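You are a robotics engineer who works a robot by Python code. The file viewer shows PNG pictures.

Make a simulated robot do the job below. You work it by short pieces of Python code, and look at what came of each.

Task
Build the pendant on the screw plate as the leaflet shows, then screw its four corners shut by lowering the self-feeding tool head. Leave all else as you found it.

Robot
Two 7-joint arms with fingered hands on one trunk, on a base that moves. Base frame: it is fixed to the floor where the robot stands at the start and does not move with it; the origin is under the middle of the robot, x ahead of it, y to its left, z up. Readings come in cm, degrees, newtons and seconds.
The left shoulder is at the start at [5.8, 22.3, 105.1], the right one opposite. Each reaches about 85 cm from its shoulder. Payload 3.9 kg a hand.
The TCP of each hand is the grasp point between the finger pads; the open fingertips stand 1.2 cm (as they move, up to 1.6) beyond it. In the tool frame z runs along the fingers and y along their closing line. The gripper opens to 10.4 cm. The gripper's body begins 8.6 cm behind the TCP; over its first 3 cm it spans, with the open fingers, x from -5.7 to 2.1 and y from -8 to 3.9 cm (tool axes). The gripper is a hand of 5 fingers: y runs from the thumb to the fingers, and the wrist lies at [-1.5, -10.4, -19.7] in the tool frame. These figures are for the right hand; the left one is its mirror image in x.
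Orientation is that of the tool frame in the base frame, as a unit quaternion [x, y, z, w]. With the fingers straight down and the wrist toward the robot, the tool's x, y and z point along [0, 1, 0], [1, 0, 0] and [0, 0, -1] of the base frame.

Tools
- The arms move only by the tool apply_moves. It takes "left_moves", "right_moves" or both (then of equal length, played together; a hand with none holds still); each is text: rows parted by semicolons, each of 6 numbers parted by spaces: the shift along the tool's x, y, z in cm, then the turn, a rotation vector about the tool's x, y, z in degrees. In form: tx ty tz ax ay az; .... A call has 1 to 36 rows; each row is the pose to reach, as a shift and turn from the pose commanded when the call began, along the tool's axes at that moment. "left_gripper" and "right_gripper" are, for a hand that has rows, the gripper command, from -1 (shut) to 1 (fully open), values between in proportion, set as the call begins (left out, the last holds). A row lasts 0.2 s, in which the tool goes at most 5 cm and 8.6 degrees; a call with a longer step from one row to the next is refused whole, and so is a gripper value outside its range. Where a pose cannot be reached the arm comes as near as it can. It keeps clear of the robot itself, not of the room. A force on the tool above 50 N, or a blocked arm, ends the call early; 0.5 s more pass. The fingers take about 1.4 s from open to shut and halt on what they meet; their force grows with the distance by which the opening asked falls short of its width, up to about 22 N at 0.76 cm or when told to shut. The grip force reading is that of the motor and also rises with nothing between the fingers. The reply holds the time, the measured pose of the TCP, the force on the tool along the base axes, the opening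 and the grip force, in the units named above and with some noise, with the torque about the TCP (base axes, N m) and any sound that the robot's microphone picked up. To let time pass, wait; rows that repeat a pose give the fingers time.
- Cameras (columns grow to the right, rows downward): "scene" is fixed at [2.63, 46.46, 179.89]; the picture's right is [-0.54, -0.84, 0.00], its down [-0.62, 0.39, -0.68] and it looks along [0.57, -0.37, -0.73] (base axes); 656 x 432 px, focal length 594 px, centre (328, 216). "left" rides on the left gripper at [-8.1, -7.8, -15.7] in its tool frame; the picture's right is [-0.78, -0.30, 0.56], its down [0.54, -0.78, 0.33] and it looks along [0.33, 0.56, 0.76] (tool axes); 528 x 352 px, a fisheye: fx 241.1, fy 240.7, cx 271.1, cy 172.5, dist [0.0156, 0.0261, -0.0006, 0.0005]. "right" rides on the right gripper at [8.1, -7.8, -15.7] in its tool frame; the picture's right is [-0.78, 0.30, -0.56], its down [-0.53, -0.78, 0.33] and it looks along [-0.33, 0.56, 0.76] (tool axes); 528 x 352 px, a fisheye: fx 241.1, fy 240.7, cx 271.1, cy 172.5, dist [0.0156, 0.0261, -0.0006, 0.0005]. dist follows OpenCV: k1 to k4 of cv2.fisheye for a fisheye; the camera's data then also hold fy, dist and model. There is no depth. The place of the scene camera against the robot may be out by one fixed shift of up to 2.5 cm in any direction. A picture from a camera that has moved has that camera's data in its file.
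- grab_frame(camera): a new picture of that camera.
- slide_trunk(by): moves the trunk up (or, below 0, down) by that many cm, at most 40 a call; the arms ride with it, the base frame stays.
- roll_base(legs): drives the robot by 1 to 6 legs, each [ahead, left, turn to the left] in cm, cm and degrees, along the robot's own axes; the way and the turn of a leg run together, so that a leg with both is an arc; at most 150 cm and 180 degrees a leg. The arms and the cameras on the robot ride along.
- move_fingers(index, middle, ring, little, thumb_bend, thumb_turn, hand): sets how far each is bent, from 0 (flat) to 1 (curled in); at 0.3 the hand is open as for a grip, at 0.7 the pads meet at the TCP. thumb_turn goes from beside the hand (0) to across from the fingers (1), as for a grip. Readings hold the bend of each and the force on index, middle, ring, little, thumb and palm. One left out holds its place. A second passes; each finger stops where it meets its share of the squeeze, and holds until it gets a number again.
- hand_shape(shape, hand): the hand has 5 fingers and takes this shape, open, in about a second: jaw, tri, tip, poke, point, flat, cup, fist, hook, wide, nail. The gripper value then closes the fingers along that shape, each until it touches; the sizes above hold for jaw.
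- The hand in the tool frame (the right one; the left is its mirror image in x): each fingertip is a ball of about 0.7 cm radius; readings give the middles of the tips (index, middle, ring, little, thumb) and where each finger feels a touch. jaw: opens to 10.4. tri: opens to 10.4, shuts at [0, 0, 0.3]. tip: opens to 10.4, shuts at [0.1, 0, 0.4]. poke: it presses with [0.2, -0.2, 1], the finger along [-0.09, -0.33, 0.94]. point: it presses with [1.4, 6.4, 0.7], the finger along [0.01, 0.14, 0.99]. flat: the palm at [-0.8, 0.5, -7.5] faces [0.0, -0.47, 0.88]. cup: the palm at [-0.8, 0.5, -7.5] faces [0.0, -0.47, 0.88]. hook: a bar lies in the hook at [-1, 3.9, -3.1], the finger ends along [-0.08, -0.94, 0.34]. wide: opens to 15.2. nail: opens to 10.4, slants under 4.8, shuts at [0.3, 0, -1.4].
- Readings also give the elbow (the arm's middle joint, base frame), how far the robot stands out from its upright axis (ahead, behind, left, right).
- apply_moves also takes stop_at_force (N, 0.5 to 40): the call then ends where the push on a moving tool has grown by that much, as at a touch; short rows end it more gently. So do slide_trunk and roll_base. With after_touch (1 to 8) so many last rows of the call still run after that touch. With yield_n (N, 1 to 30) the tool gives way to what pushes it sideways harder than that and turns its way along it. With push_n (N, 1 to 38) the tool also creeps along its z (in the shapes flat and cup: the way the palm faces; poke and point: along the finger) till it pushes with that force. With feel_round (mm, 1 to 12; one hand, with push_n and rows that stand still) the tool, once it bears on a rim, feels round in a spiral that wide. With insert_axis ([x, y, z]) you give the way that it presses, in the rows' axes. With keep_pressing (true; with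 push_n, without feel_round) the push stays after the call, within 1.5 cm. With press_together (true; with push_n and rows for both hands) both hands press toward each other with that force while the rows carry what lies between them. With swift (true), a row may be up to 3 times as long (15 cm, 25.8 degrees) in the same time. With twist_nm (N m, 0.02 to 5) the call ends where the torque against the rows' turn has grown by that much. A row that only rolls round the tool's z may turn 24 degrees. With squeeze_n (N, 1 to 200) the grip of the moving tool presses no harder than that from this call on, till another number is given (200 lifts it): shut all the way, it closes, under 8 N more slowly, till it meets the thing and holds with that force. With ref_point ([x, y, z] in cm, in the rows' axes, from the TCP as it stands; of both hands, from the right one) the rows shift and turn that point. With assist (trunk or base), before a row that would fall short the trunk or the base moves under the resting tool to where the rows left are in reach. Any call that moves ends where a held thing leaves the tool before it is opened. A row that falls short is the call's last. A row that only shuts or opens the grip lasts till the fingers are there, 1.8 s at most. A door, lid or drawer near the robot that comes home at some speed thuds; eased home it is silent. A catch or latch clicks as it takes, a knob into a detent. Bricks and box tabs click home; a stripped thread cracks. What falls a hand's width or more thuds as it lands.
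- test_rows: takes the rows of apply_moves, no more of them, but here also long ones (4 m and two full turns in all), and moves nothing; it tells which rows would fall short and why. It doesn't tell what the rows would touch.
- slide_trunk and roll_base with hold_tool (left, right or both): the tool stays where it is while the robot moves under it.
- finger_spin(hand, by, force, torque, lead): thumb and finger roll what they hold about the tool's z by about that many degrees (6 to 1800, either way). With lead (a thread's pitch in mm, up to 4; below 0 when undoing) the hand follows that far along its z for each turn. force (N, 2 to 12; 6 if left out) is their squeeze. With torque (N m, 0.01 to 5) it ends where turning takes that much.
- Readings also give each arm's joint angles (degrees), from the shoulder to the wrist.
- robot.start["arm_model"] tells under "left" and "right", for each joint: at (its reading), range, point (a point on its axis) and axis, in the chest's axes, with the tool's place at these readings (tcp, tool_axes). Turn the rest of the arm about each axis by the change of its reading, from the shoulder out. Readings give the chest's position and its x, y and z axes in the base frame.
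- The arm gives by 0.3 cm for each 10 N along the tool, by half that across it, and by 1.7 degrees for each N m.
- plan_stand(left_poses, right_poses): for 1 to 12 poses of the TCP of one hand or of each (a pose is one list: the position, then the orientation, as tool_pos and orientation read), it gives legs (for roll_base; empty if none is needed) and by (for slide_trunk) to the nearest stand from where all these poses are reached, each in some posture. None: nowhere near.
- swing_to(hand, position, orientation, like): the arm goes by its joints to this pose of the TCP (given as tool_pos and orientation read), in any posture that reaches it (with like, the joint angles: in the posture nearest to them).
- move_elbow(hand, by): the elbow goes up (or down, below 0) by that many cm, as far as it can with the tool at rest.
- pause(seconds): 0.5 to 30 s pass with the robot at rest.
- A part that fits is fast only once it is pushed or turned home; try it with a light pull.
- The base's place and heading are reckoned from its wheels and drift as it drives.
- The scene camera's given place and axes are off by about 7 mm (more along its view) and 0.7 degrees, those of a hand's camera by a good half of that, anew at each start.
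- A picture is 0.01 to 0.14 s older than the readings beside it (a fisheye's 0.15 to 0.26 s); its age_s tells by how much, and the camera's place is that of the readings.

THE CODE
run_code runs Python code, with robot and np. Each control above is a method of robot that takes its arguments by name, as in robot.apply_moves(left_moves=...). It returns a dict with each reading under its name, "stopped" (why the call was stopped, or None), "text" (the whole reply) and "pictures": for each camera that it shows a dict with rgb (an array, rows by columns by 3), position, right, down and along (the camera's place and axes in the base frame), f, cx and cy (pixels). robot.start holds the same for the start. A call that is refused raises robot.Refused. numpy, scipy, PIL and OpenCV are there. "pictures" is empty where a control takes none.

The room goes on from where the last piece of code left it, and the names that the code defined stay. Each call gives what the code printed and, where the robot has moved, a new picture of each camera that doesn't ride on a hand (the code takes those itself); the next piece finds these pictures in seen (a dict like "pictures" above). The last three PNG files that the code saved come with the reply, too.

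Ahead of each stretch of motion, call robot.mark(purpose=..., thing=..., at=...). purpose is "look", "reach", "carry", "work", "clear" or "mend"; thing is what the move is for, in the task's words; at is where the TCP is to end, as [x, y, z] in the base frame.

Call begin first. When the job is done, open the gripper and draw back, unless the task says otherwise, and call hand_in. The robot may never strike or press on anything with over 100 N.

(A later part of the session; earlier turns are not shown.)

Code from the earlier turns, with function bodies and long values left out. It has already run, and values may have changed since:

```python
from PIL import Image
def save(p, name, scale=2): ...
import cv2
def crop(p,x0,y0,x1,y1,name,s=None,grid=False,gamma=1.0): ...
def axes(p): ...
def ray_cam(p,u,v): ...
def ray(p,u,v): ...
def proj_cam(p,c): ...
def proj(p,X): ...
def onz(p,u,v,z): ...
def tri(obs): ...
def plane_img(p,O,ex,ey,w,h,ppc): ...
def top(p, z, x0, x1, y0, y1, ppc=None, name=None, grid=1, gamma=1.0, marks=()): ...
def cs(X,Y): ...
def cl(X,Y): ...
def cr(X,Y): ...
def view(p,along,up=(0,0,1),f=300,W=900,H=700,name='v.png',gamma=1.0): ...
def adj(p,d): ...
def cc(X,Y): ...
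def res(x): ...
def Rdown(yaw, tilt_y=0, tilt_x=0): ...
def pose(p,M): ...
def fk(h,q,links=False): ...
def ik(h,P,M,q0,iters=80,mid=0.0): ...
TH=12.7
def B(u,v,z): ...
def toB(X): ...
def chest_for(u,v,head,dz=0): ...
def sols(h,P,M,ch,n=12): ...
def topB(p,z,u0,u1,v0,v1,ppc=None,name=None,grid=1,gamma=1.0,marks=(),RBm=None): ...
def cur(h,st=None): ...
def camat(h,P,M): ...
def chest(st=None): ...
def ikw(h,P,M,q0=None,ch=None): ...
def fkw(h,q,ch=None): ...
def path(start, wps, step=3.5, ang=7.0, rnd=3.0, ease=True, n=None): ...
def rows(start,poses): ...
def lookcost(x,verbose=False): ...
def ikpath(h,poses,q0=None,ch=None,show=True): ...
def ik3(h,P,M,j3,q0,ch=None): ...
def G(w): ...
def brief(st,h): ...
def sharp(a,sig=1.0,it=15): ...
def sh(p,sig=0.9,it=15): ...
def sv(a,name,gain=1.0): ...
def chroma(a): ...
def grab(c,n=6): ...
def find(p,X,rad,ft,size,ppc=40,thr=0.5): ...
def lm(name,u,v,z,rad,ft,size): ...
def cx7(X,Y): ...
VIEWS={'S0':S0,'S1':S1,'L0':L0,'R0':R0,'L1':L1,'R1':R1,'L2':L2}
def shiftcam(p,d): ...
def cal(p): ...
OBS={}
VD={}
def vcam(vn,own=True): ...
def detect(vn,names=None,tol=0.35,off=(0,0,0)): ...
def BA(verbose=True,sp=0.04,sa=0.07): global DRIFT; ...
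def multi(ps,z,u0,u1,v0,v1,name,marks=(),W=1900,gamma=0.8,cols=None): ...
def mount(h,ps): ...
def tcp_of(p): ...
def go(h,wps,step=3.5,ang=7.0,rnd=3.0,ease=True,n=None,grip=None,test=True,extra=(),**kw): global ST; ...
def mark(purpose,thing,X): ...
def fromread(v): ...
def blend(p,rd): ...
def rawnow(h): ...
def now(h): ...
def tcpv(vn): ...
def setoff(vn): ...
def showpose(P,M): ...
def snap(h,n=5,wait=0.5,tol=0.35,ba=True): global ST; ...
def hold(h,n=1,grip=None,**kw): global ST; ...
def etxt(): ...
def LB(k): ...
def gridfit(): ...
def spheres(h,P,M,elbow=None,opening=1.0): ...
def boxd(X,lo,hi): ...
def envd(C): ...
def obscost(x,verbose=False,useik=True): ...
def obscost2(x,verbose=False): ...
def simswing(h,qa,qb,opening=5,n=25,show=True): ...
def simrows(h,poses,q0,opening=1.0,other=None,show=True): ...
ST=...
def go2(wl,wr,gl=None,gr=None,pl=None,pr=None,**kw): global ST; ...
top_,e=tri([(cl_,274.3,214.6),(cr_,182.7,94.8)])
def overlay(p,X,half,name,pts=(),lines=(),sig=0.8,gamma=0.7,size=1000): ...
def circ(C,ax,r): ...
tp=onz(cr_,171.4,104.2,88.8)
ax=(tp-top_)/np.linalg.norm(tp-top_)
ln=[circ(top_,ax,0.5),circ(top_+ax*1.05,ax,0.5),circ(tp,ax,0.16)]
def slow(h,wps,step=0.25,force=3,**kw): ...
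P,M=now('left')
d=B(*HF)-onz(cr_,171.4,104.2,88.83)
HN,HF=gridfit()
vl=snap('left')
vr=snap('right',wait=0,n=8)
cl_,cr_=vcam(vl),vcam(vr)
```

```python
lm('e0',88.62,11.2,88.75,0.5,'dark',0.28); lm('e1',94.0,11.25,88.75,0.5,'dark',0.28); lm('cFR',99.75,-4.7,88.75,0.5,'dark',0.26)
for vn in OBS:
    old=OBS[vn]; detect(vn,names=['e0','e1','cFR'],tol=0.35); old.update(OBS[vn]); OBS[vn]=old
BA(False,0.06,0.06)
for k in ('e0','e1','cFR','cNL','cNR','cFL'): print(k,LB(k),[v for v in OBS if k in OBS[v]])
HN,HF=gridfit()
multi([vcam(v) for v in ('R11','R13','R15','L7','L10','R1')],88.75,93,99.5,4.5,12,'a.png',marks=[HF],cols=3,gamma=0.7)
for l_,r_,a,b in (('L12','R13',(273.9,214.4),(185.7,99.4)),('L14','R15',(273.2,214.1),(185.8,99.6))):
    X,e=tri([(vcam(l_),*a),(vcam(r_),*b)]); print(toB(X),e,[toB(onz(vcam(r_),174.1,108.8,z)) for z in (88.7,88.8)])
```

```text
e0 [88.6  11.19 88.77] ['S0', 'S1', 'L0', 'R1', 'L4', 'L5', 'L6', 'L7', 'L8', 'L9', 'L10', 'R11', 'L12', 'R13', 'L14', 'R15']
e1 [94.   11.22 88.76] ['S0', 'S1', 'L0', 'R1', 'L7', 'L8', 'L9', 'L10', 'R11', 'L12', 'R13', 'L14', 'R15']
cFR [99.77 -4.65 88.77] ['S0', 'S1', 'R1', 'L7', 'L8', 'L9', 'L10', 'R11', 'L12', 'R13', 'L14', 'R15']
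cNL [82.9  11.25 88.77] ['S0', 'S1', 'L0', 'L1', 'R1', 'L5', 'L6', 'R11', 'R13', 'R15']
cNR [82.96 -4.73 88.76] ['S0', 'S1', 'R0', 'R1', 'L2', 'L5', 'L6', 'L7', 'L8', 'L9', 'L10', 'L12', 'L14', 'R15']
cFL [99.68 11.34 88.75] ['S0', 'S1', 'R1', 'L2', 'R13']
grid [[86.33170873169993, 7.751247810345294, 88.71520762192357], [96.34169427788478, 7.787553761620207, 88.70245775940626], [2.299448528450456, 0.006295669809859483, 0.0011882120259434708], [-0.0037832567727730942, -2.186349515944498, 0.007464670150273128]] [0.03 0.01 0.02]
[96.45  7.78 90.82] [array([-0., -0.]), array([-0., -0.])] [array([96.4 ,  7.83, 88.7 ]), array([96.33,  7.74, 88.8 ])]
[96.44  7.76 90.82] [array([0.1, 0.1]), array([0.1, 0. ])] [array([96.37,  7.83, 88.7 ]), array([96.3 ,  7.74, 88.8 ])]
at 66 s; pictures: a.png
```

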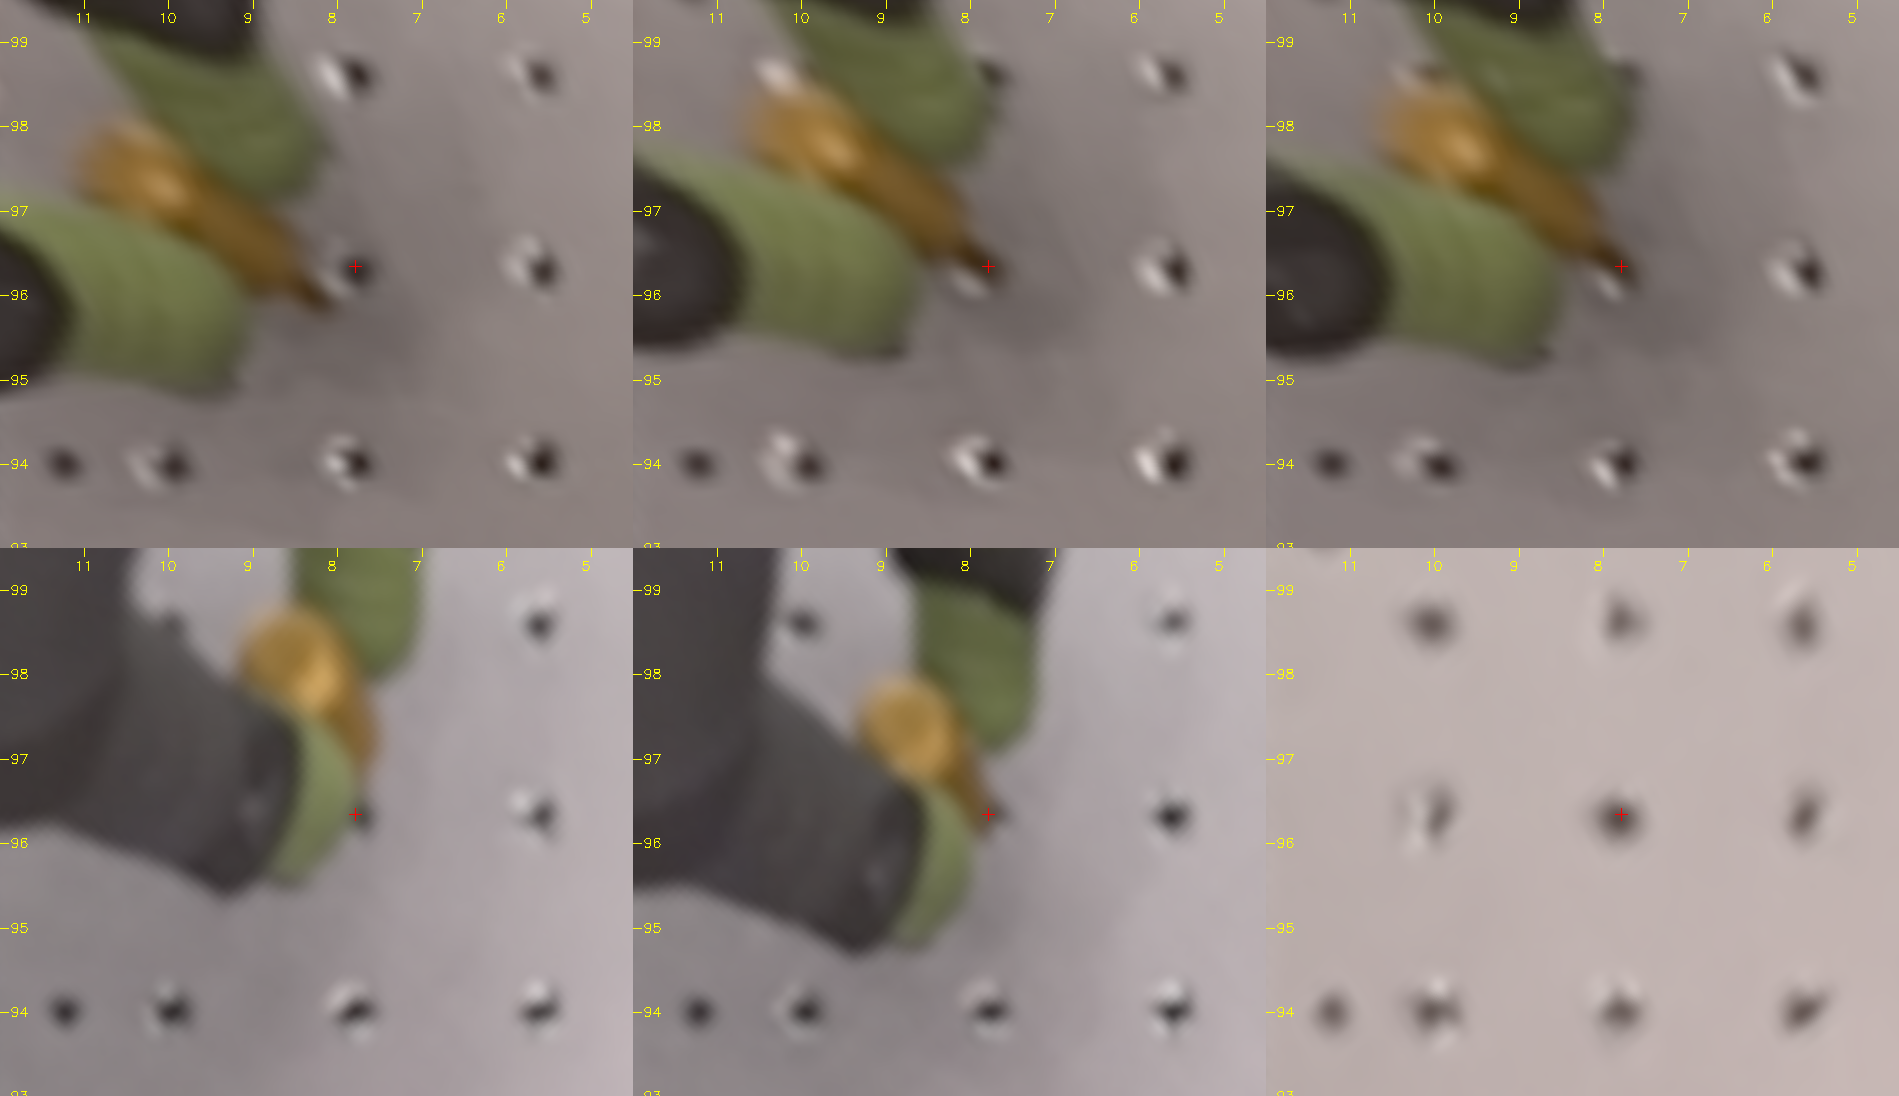

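```python
hold('left',8,push_n=14,grip=-1,squeeze_n=18)
vl=snap('left'); vr=snap('right',wait=0,n=8); cl_,cr_=vcam(vl),vcam(vr)
Image.fromarray(np.hstack([overlay(c,B(*HF)+[0,0,0.8],18,None,pts=[B(*HF),B(*HF)+[0,0,0.06]],size=900) for c in (cl_,cr_)])).save('a.png')
print(ST['left_touch'])
```

```text
left t 67.4 B [96.36  7.43 90.76] yaw -20.2 zax [ 0.01 -0.   -1.  ] F [ 0.07 -1.04 13.4 ] T [0.   0.01 0.01] w 0.51 gf 17.8 ff [19.3, 0.1, 0.0, 0.0, 19.5, 0.0]
   q [91.0, 7.1, -59.4, 58.3, 50.7, -75.1, 24.1] elbow [ 65.06  31.7  101.23] tips [-0.1, 0.71, 0.36] [-0.13, -1.17, 0.29] stopped: None
L16 landmarks 16 TCP [96.31  7.53 90.2 ] yaw -20.20 zax [0.0013, -0.0038] VD [ 0.03  0.01  0.01 -0.   -0.01 -0.01] F [-2.18 -0.12  4.  ] w 0.51
R17 landmarks 21 TCP [100.67  -5.58  96.2 ] yaw 63.45 zax [0.339, 0.0619] VD [-0.    0.01 -0.08  0.02  0.    0.02] F [ 0.47  0.71 -0.3 ] w 1.15
Traceback (most recent call last):
  File "code48", line 5, in <module>
    print(ST['left_touch'])
          ~~^^^^^^^^^^^^^^
KeyError: 'left_touch'
at 69 s; pictures: scene, a.png
```

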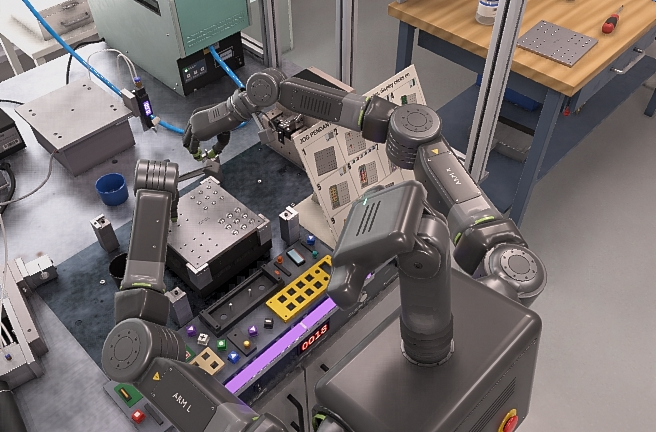

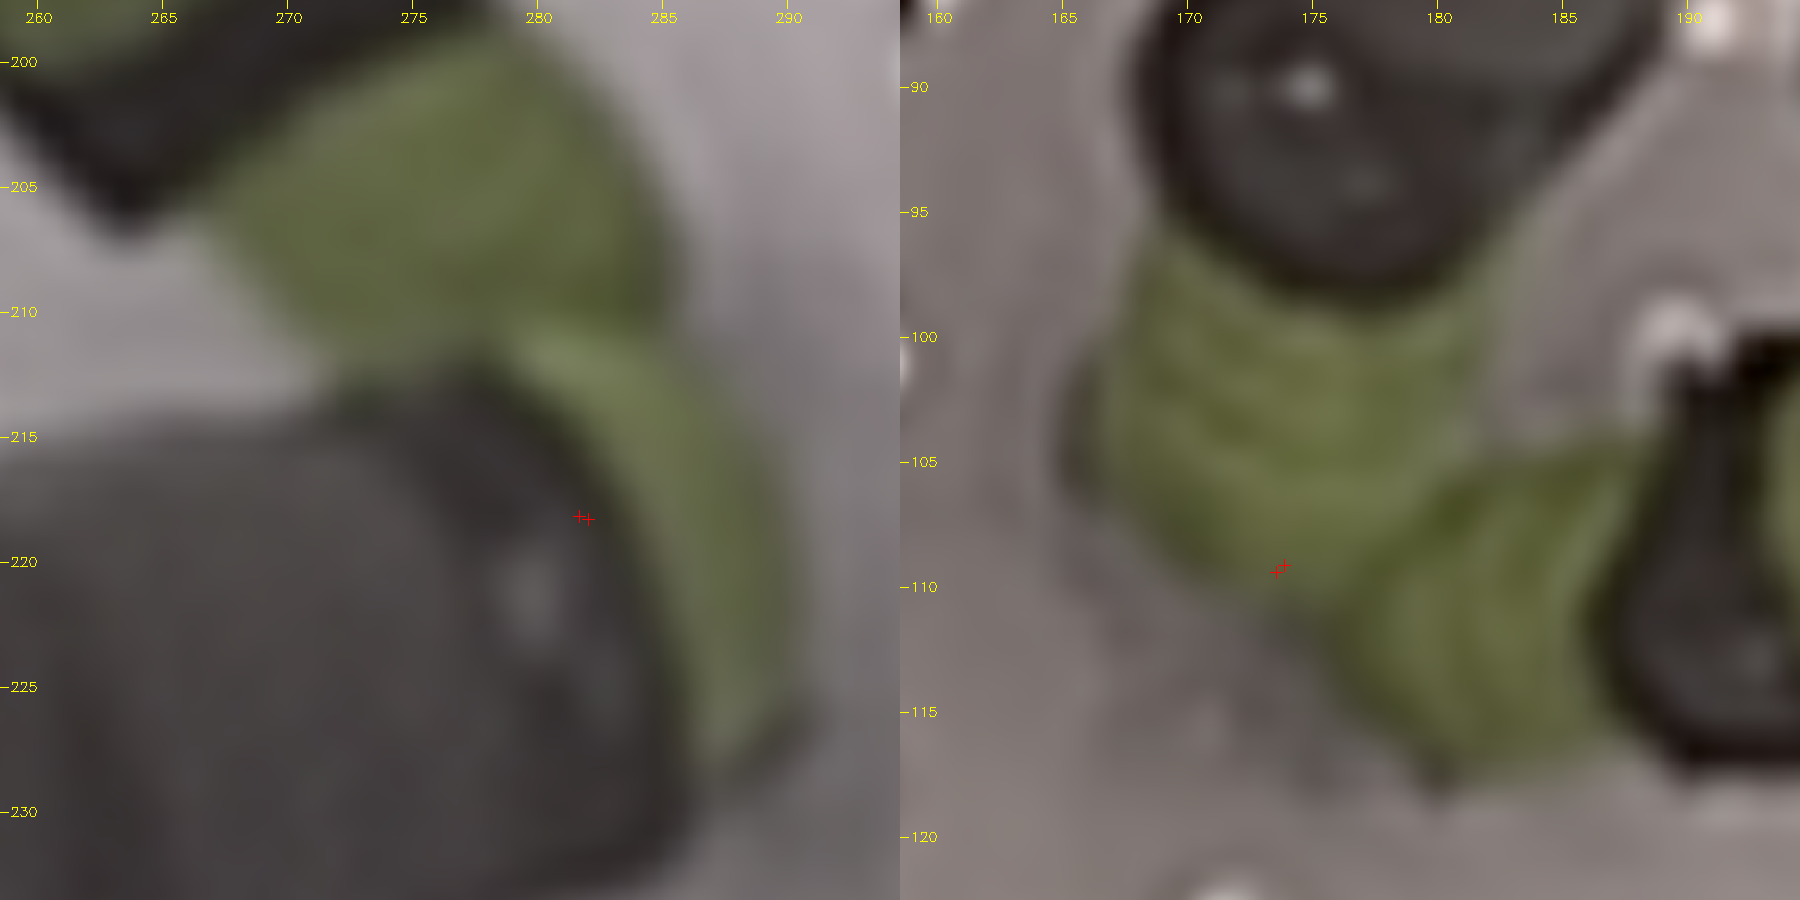

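```python
print(ST['text'])
S2=grab('scene',8)
crop(S2,0,100,400,432,'a.png',grid=20); crop(VIEWS[vl],0,0,528,352,'b.png',grid=20); crop(VIEWS[vr],0,0,528,352,'c.png',grid=20)
```

```text
time: 67.9
left_tool_pos: [92.31, 28.54, 90.03]
left_orientation: [0.751, 0.66, -0.001, 0.001]
left_contact_force: [-2.1, -0.6, 4.0]
left_mean force: [-0.48, -0.71, 8.96]
left_ft_torque: [-0.01, 0.07, 0.0]
left_grip_width: 0.51
left_grasp_force: 0.0
left_shape: tip
left_bend: [0.72, 1.0, 1.0, 1.0, 0.68, 1.0]
left_finger forces: [0.1, 0.0, 0.0, 0.1, 0.1, 0.1]
left_fingertips: [[-0.16, 0.2, 0.22], [0.93, -0.1, -5.86], [2.48, -0.39, -6.59], [3.77, -0.65, -7.06], [-0.15, -0.69, 0.22]]
left_joint angles: [90.6, 7.2, -59.6, 58.4, 50.7, -75.1, 24.2]
left_elbow: [56.56, 45.51, 100.62]
right_tool_pos: [99.42, 16.79, 96.11]
right_orientation: [0.134, 0.975, 0.09, 0.15]
right_contact_force: [0.3, 0.8, -0.3]
right_mean force: [0.22, 0.08, -0.17]
right_ft_torque: [0.01, 0.0, 0.05]
right_grip_width: 1.15
right_grasp_force: 0.0
right_shape: jaw
right_bend: [0.65, 0.66, 0.65, 0.65, 0.65, 1.0]
right_finger forces: [0.1, 0.0, 0.0, 0.0, 0.1, 0.0]
right_fingertips: [[0.55, 1.29, 0.4], [-1.1, 1.27, 0.43], [-2.69, 1.46, -0.01], [-4.29, 1.63, -1.19], [0.07, -1.41, 0.32]]
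right_joint angles: [109.5, 25.6, -94.5, 51.0, 120.3, -48.1, -50.2]
right_elbow: [66.68, -12.92, 110.16]
trunk travel left (down, up): [-17.4, 21.7]
robot x, y, heading: [23.97, 12.88, 12.1]
stands out: [79.2, 42.3, 32.7, 41.4]
chest position: [26.52, 13.42, 105.57]
chest axes: [[0.9624, 0.2112, -0.171], [-0.2143, 0.9768, 0.0006], [0.1672, 0.036, 0.9853]]
at 69 s; pictures: a.png, b.png, c.png
```

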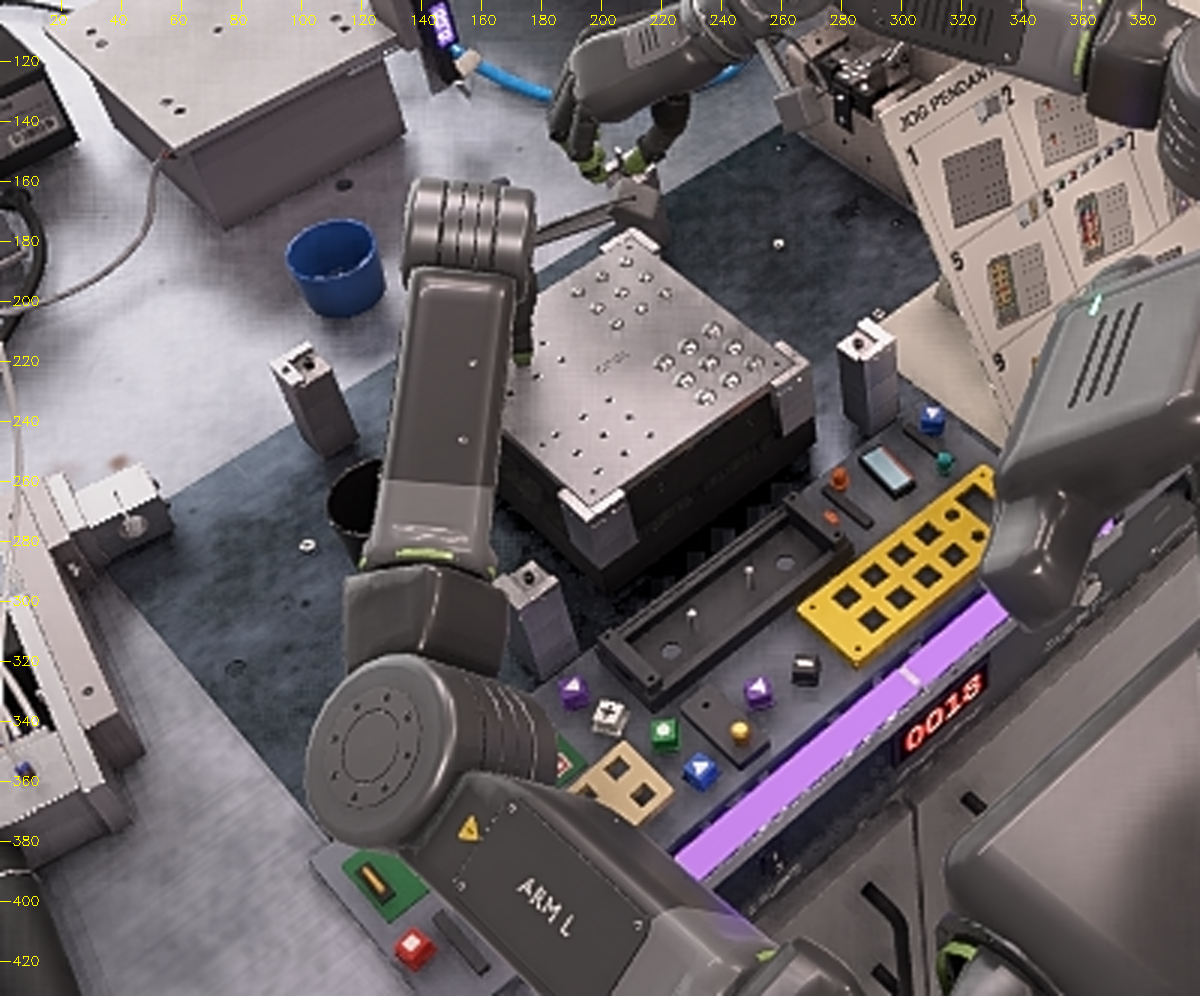

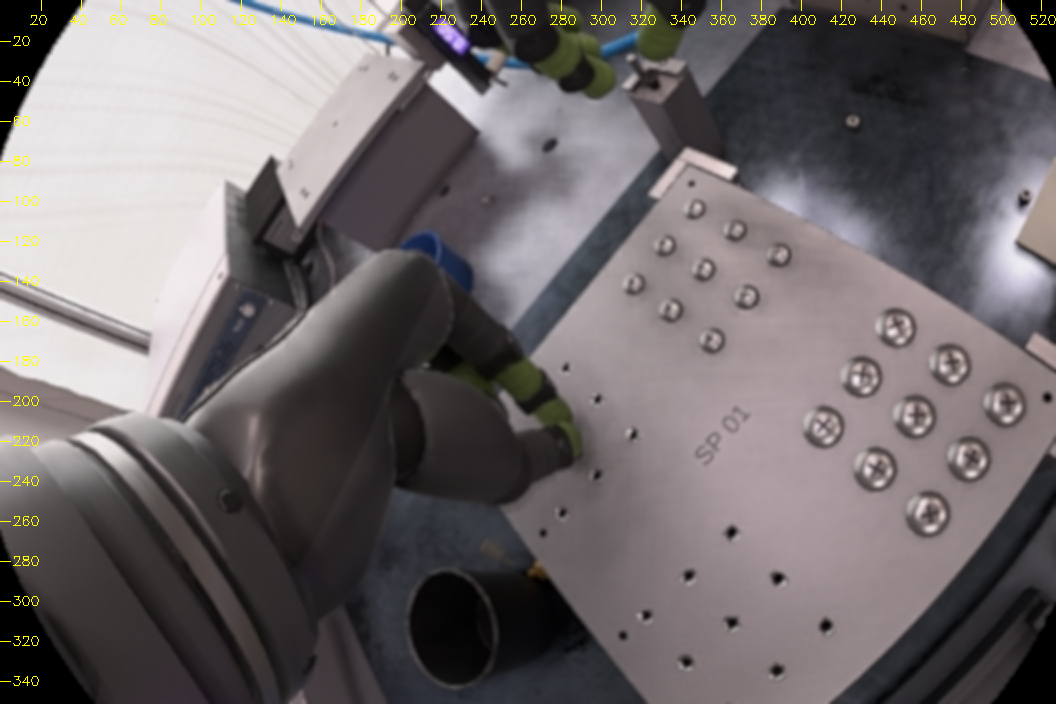

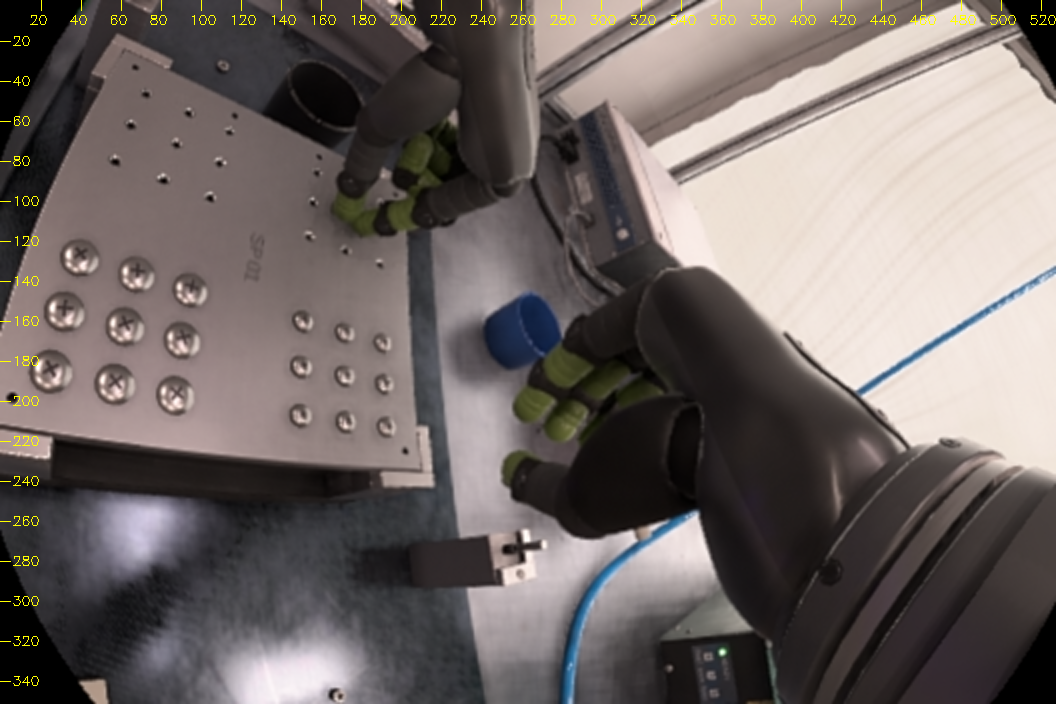

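```python
for v in (vl,vr):
    for D in (OBS,VD): D.pop(v,None)
P,M=now('left')
mark('mend','pin',P+[0,0,3])
go('left',[(B(95,11,93.5),Rdown(TH-20))],grip=G(2.2))
vl=snap('left')
crop(VIEWS[vl],0,0,528,352,'b.png',grid=20)
crop(sh(VIEWS[vl]),190,215,350,352,'a.png',grid=10,gamma=0.6)
```

```text
left t 70.2 B [95.01 10.97 93.14] yaw -19.8 zax [-0.01  0.   -1.  ] F [-0.2   0.46 -0.6 ] T [-0.04  0.03  0.02] w 2.03 gf 0.1 ff [0.1, 0.0, 0.0, 0.0, 0.0, 0.0]
   q [91.8, 12.6, -57.4, 65.5, 52.6, -80.7, 24.5] elbow [ 64.85  34.63 101.42] tips [-0.07, 1.75, 0.49] [-0.04, -1.85, 0.29] stopped: None
["left joints allow a turn about the tool's z of: [60.0, -80.0]"]
L18 landmarks 24 TCP [95.   11.03 93.22] yaw -19.73 zax [-0.0058, 0.0056] VD [-0.01 -0.03  0.01  0.01  0.03  0.04] F [-0.61  0.03  0.1 ] w 2.03
at 71 s; pictures: scene, b.png, a.png
```

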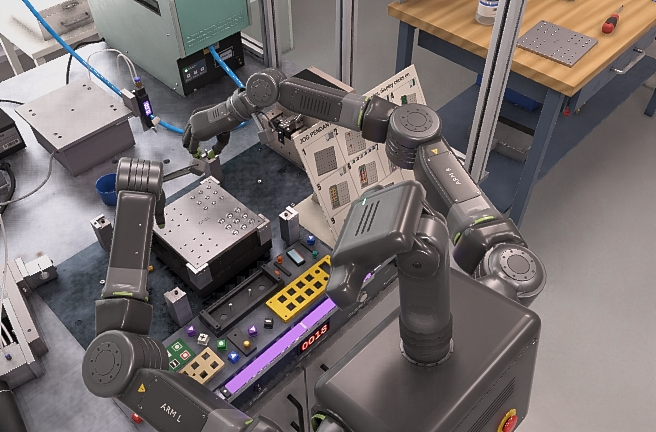

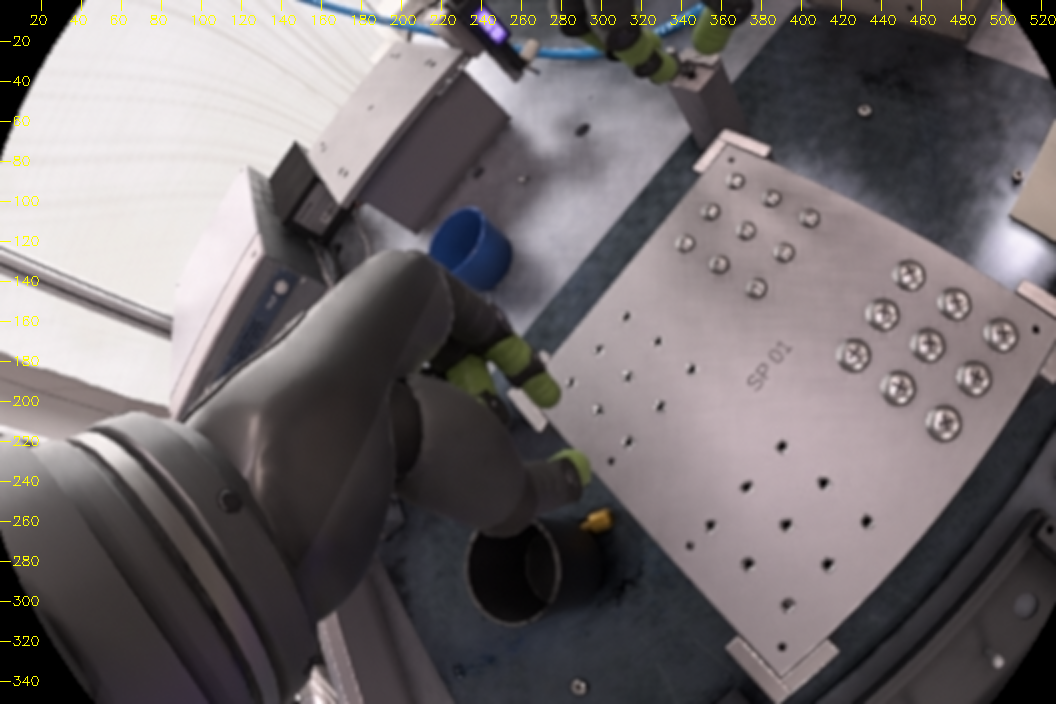

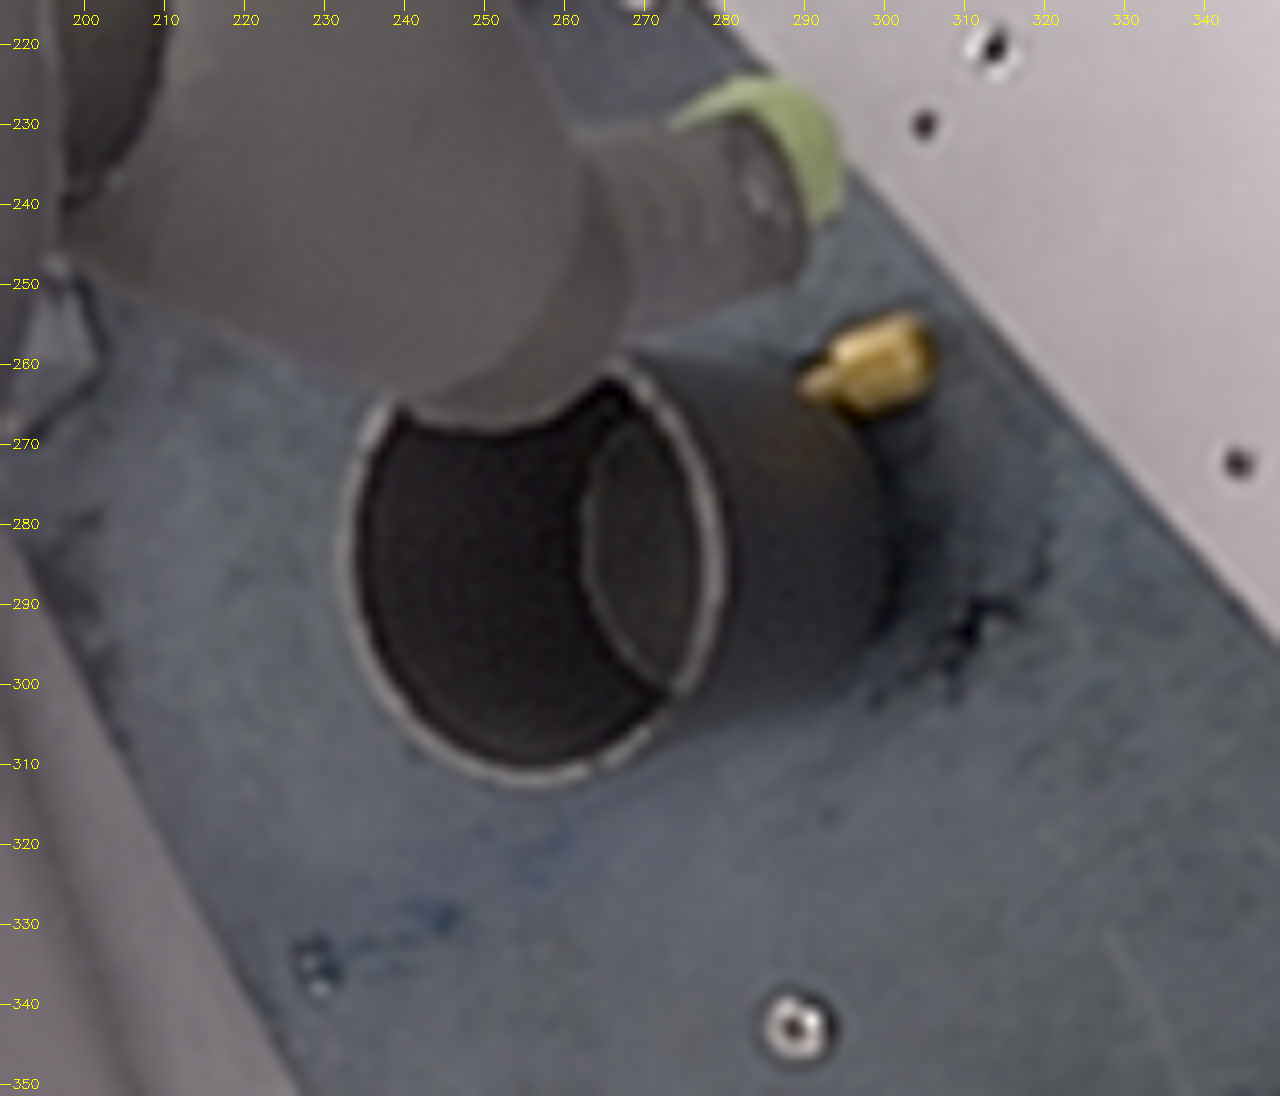

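```python
Lh=grab('left',20); VIEWS[vl]['rgbf']=Lh['rgbf']; S2=grab('scene',12); VIEWS['S2']=S2
c=vcam(vl); print(LB('wash1'),LB('wash2'))
for v in ('L8','L9','L10','L12','L14'): print(v,showpose(*tcpv(v)))
X,e=tri([(c,299.5,260),(cal(S2),150.5,268.5)]); print(toB(X),e)
multi([sh(c,0.9,20),cal(S2)],81.0,90,100,13,23,'a.png',gamma=0.6)
multi([sh(c,0.9,20)],88.77,82,101,3,13,'b.png',gamma=1.0)
multi([cal(S2),vcam('L5'),vcam('R1')],82.1,62.5,71.5,11,17,'c.png',gamma=0.6,marks=[(68.8,14.2),(65.17,14.2)])
```

```text
[87.9  25.14 80.43] [99.54 25.18 80.69]
L8 [96.19  7.73 91.06] yaw -20.26 zax [0.003, -0.0024]
L9 [95.87  7.95 91.03] yaw -20.19 zax [0.0021, -0.0022]
L10 [95.91  7.94 91.1 ] yaw -20.17 zax [-0.0009, -0.0016]
L12 [96.34  7.59 91.04] yaw -20.21 zax [0.0005, -0.0022]
L14 [96.33  7.58 90.95] yaw -20.24 zax [0.004, -0.0027]
[95.07 16.25 80.88] [array([1.1, 0.2]), array([-0.6, -0.3])]
at 71 s; pictures: a.png, b.png, c.png
```

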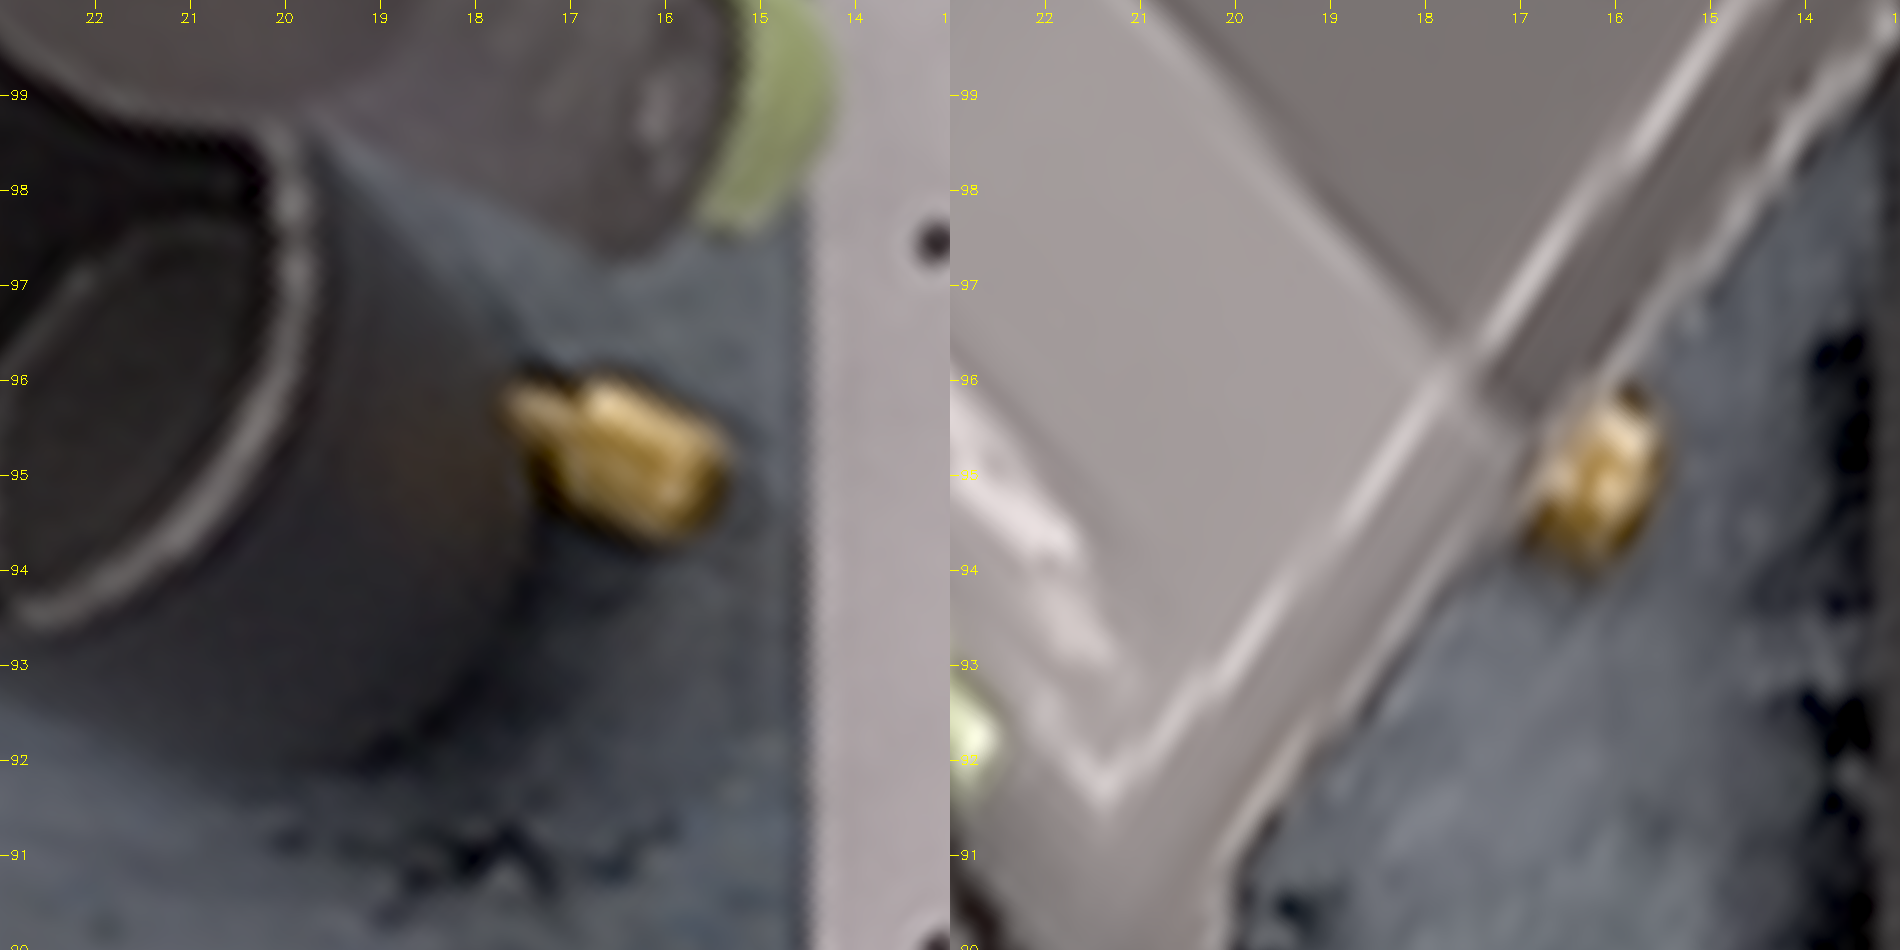

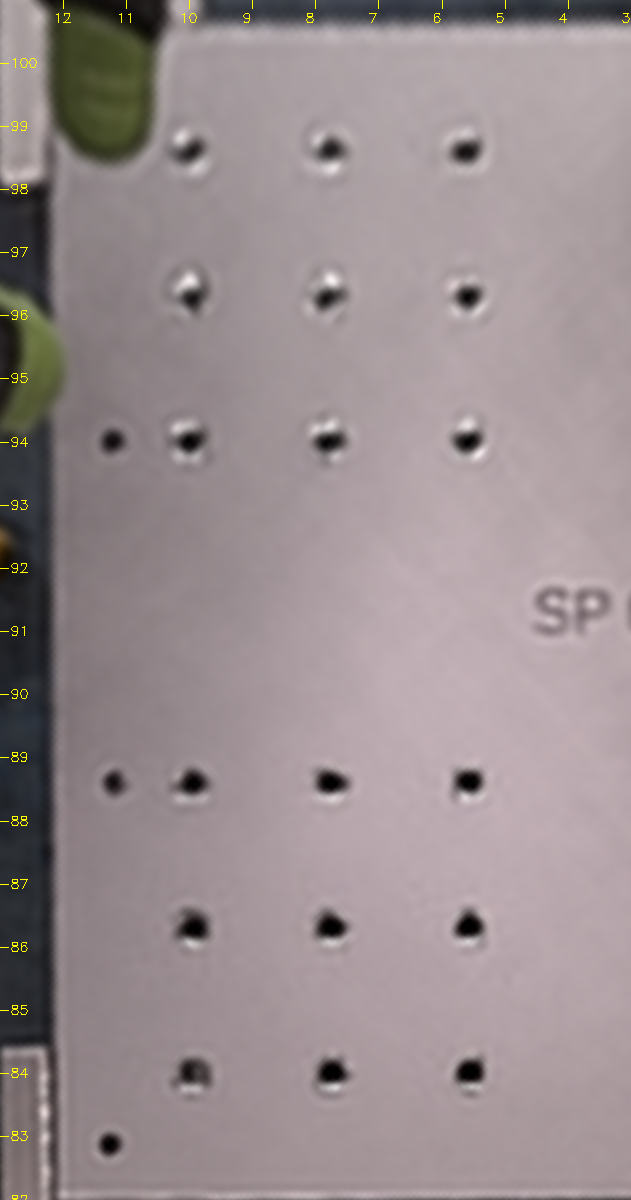

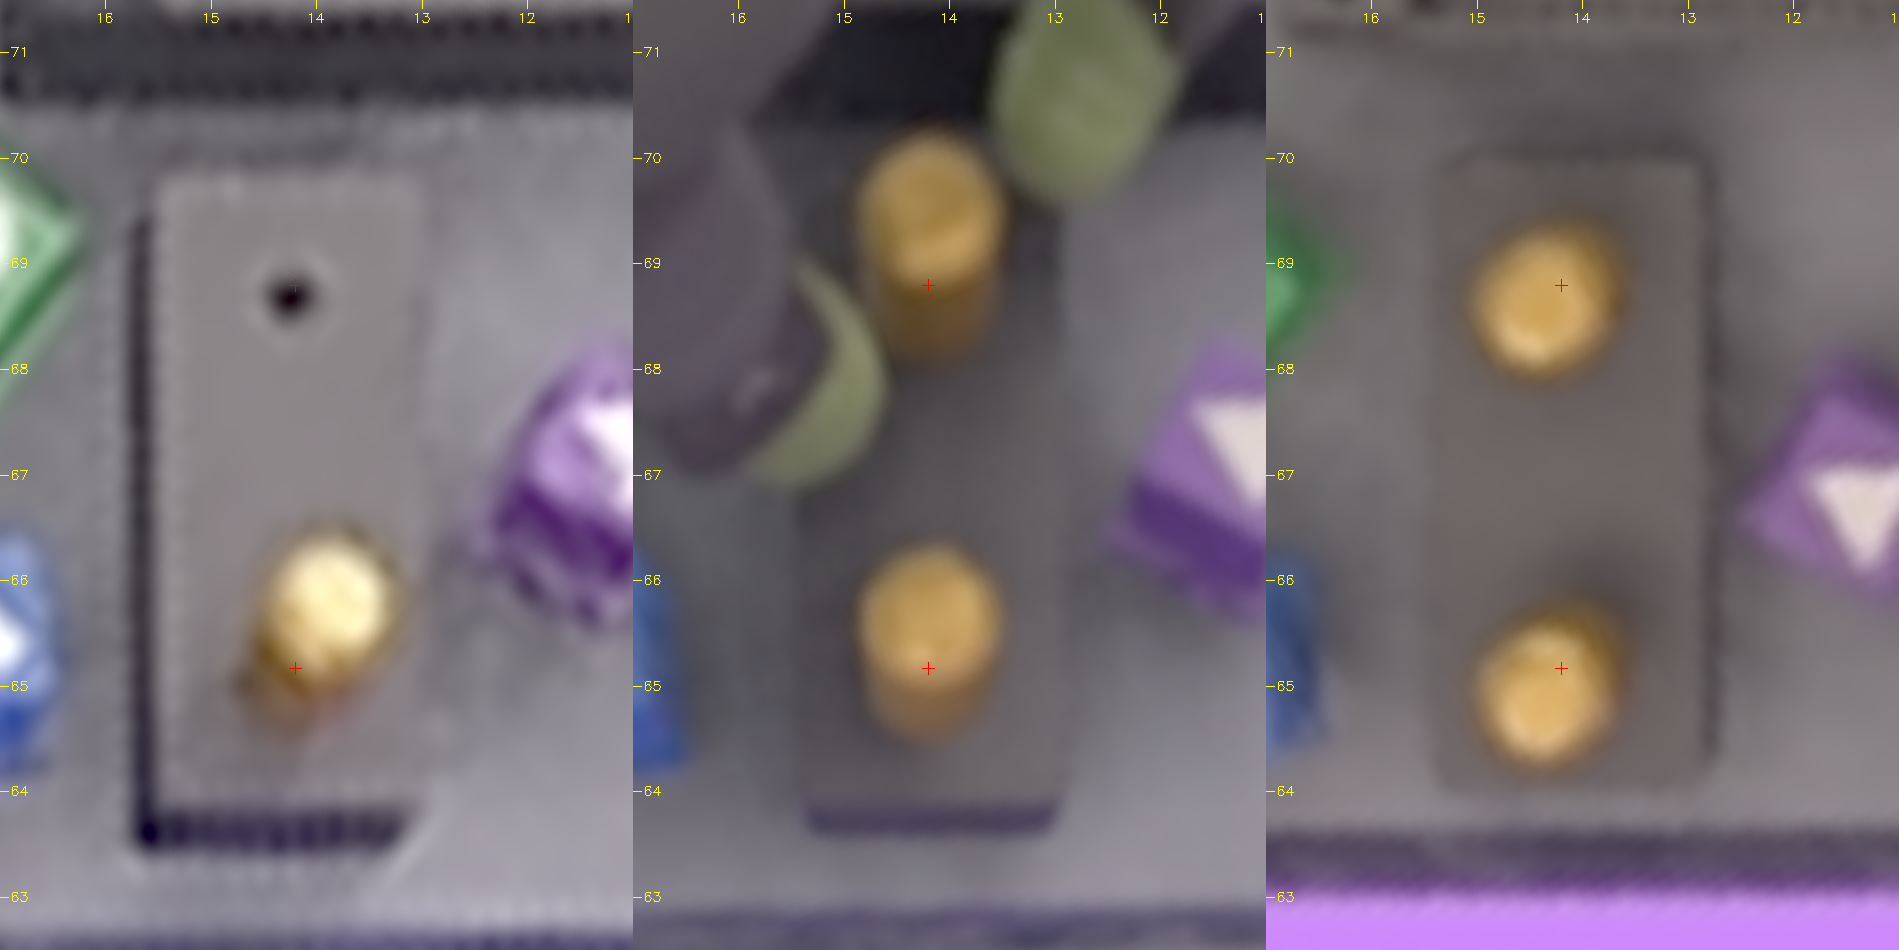

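```python
lm('hold1',68.8,14.2,81.95,0.7,'dark',0.4)
mark('reach','pin',B(65.17,14.2,83.4))
ST=robot.hand_shape(shape='tri',hand='left'); print(ST['left_fingertips'])
wp=[(B(80,13,94),Rdown(TH-5)),(B(66.5,14.2,90),Rdown(TH+8)),(B(65.17,14.2,85.2),Rdown(TH+8))]
simrows('left',path(now('left'),wp,rnd=4),ST['left_joint angles'])
go('left',wp,rnd=4,grip=G(2.0))
vl=snap('left'); print(ST['left_fingertips'])
crop(sh(VIEWS[vl],1.0,10),235,160,345,270,'b.png',grid=10,gamma=0.7)
multi([vcam(x) for x in ('R1','L5',vl)],83.0,62,71,10,18,'a.png',marks=[(65.17,14.2)])
```

```text
[[-0.78, 5.61, 0.43], [0.89, 5.35, 0.4], [2.45, -0.66, -5.56], [3.6, -0.78, -6.21], [-0.08, -5.81, 0.17]]
[93.6 11.2 93.3] [ 91  14 -58  70  52 -83  28] 0.0 elbow [ 65.  36. 101.]
[87.1 12.1 93.6] [ 88  20 -58  90  49 -93  44] 0.0 elbow [ 64.  39. 100.]
[80.6 12.9 93.7] [  86   24  -57  106   48 -103   59] 0.0 elbow [63. 41. 99.]
[74.3 13.5 92.3] [  89   27  -64  120   52 -109   77] 0.01 elbow [ 62.  43. 100.]
[68.3 14.  90.2] [  97   30  -76  131   59 -110   98] 0.01 elbow [ 62.  44. 104.]
[65.4 14.2 86.1] [  93   29  -81  137   54 -112  106] 0.0 elbow [ 62.  43. 102.]
[65.2 14.2 85.2] [  92   29  -83  137   52 -112  107] 0.0 elbow [ 62.  43. 101.]
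env -0.6 (sphere 0, row 11) other 99.0 ikerr 0.01
left t 77.0 B [65.26 14.28 85.08] yaw 7.8 zax [ 0.01 -0.01 -1.  ] F [ 0.33 -0.79 -0.4 ] T [ 0.01 -0.   -0.01] w 2.12 gf 0.1 ff [0.0, 0.1, 0.1, 0.1, 0.0, 0.0]
   q [103.7, 29.2, -94.0, 137.8, 57.0, -102.1, 114.1] elbow [ 62.03  43.82 107.13] tips [-0.96, 1.69, 0.46] [0.06, -1.75, 0.22] stopped: None
["left joints allow a turn about the tool's z of: [270.0, -60.0]"]
L19 landmarks 30 TCP [65.2  14.19 85.18] yaw 7.66 zax [0.0034, -0.0053] VD [ 0.01 -0.03 -0.08 -0.05 -0.01 -0.01] F [0.48 0.3  0.  ] w 2.12
[[-0.96, 1.69, 0.46], [0.88, 1.72, 0.39], [2.45, -0.66, -5.56], [3.6, -0.78, -6.21], [0.06, -1.75, 0.22]]
at 77 s; pictures: scene, b.png, a.png
```

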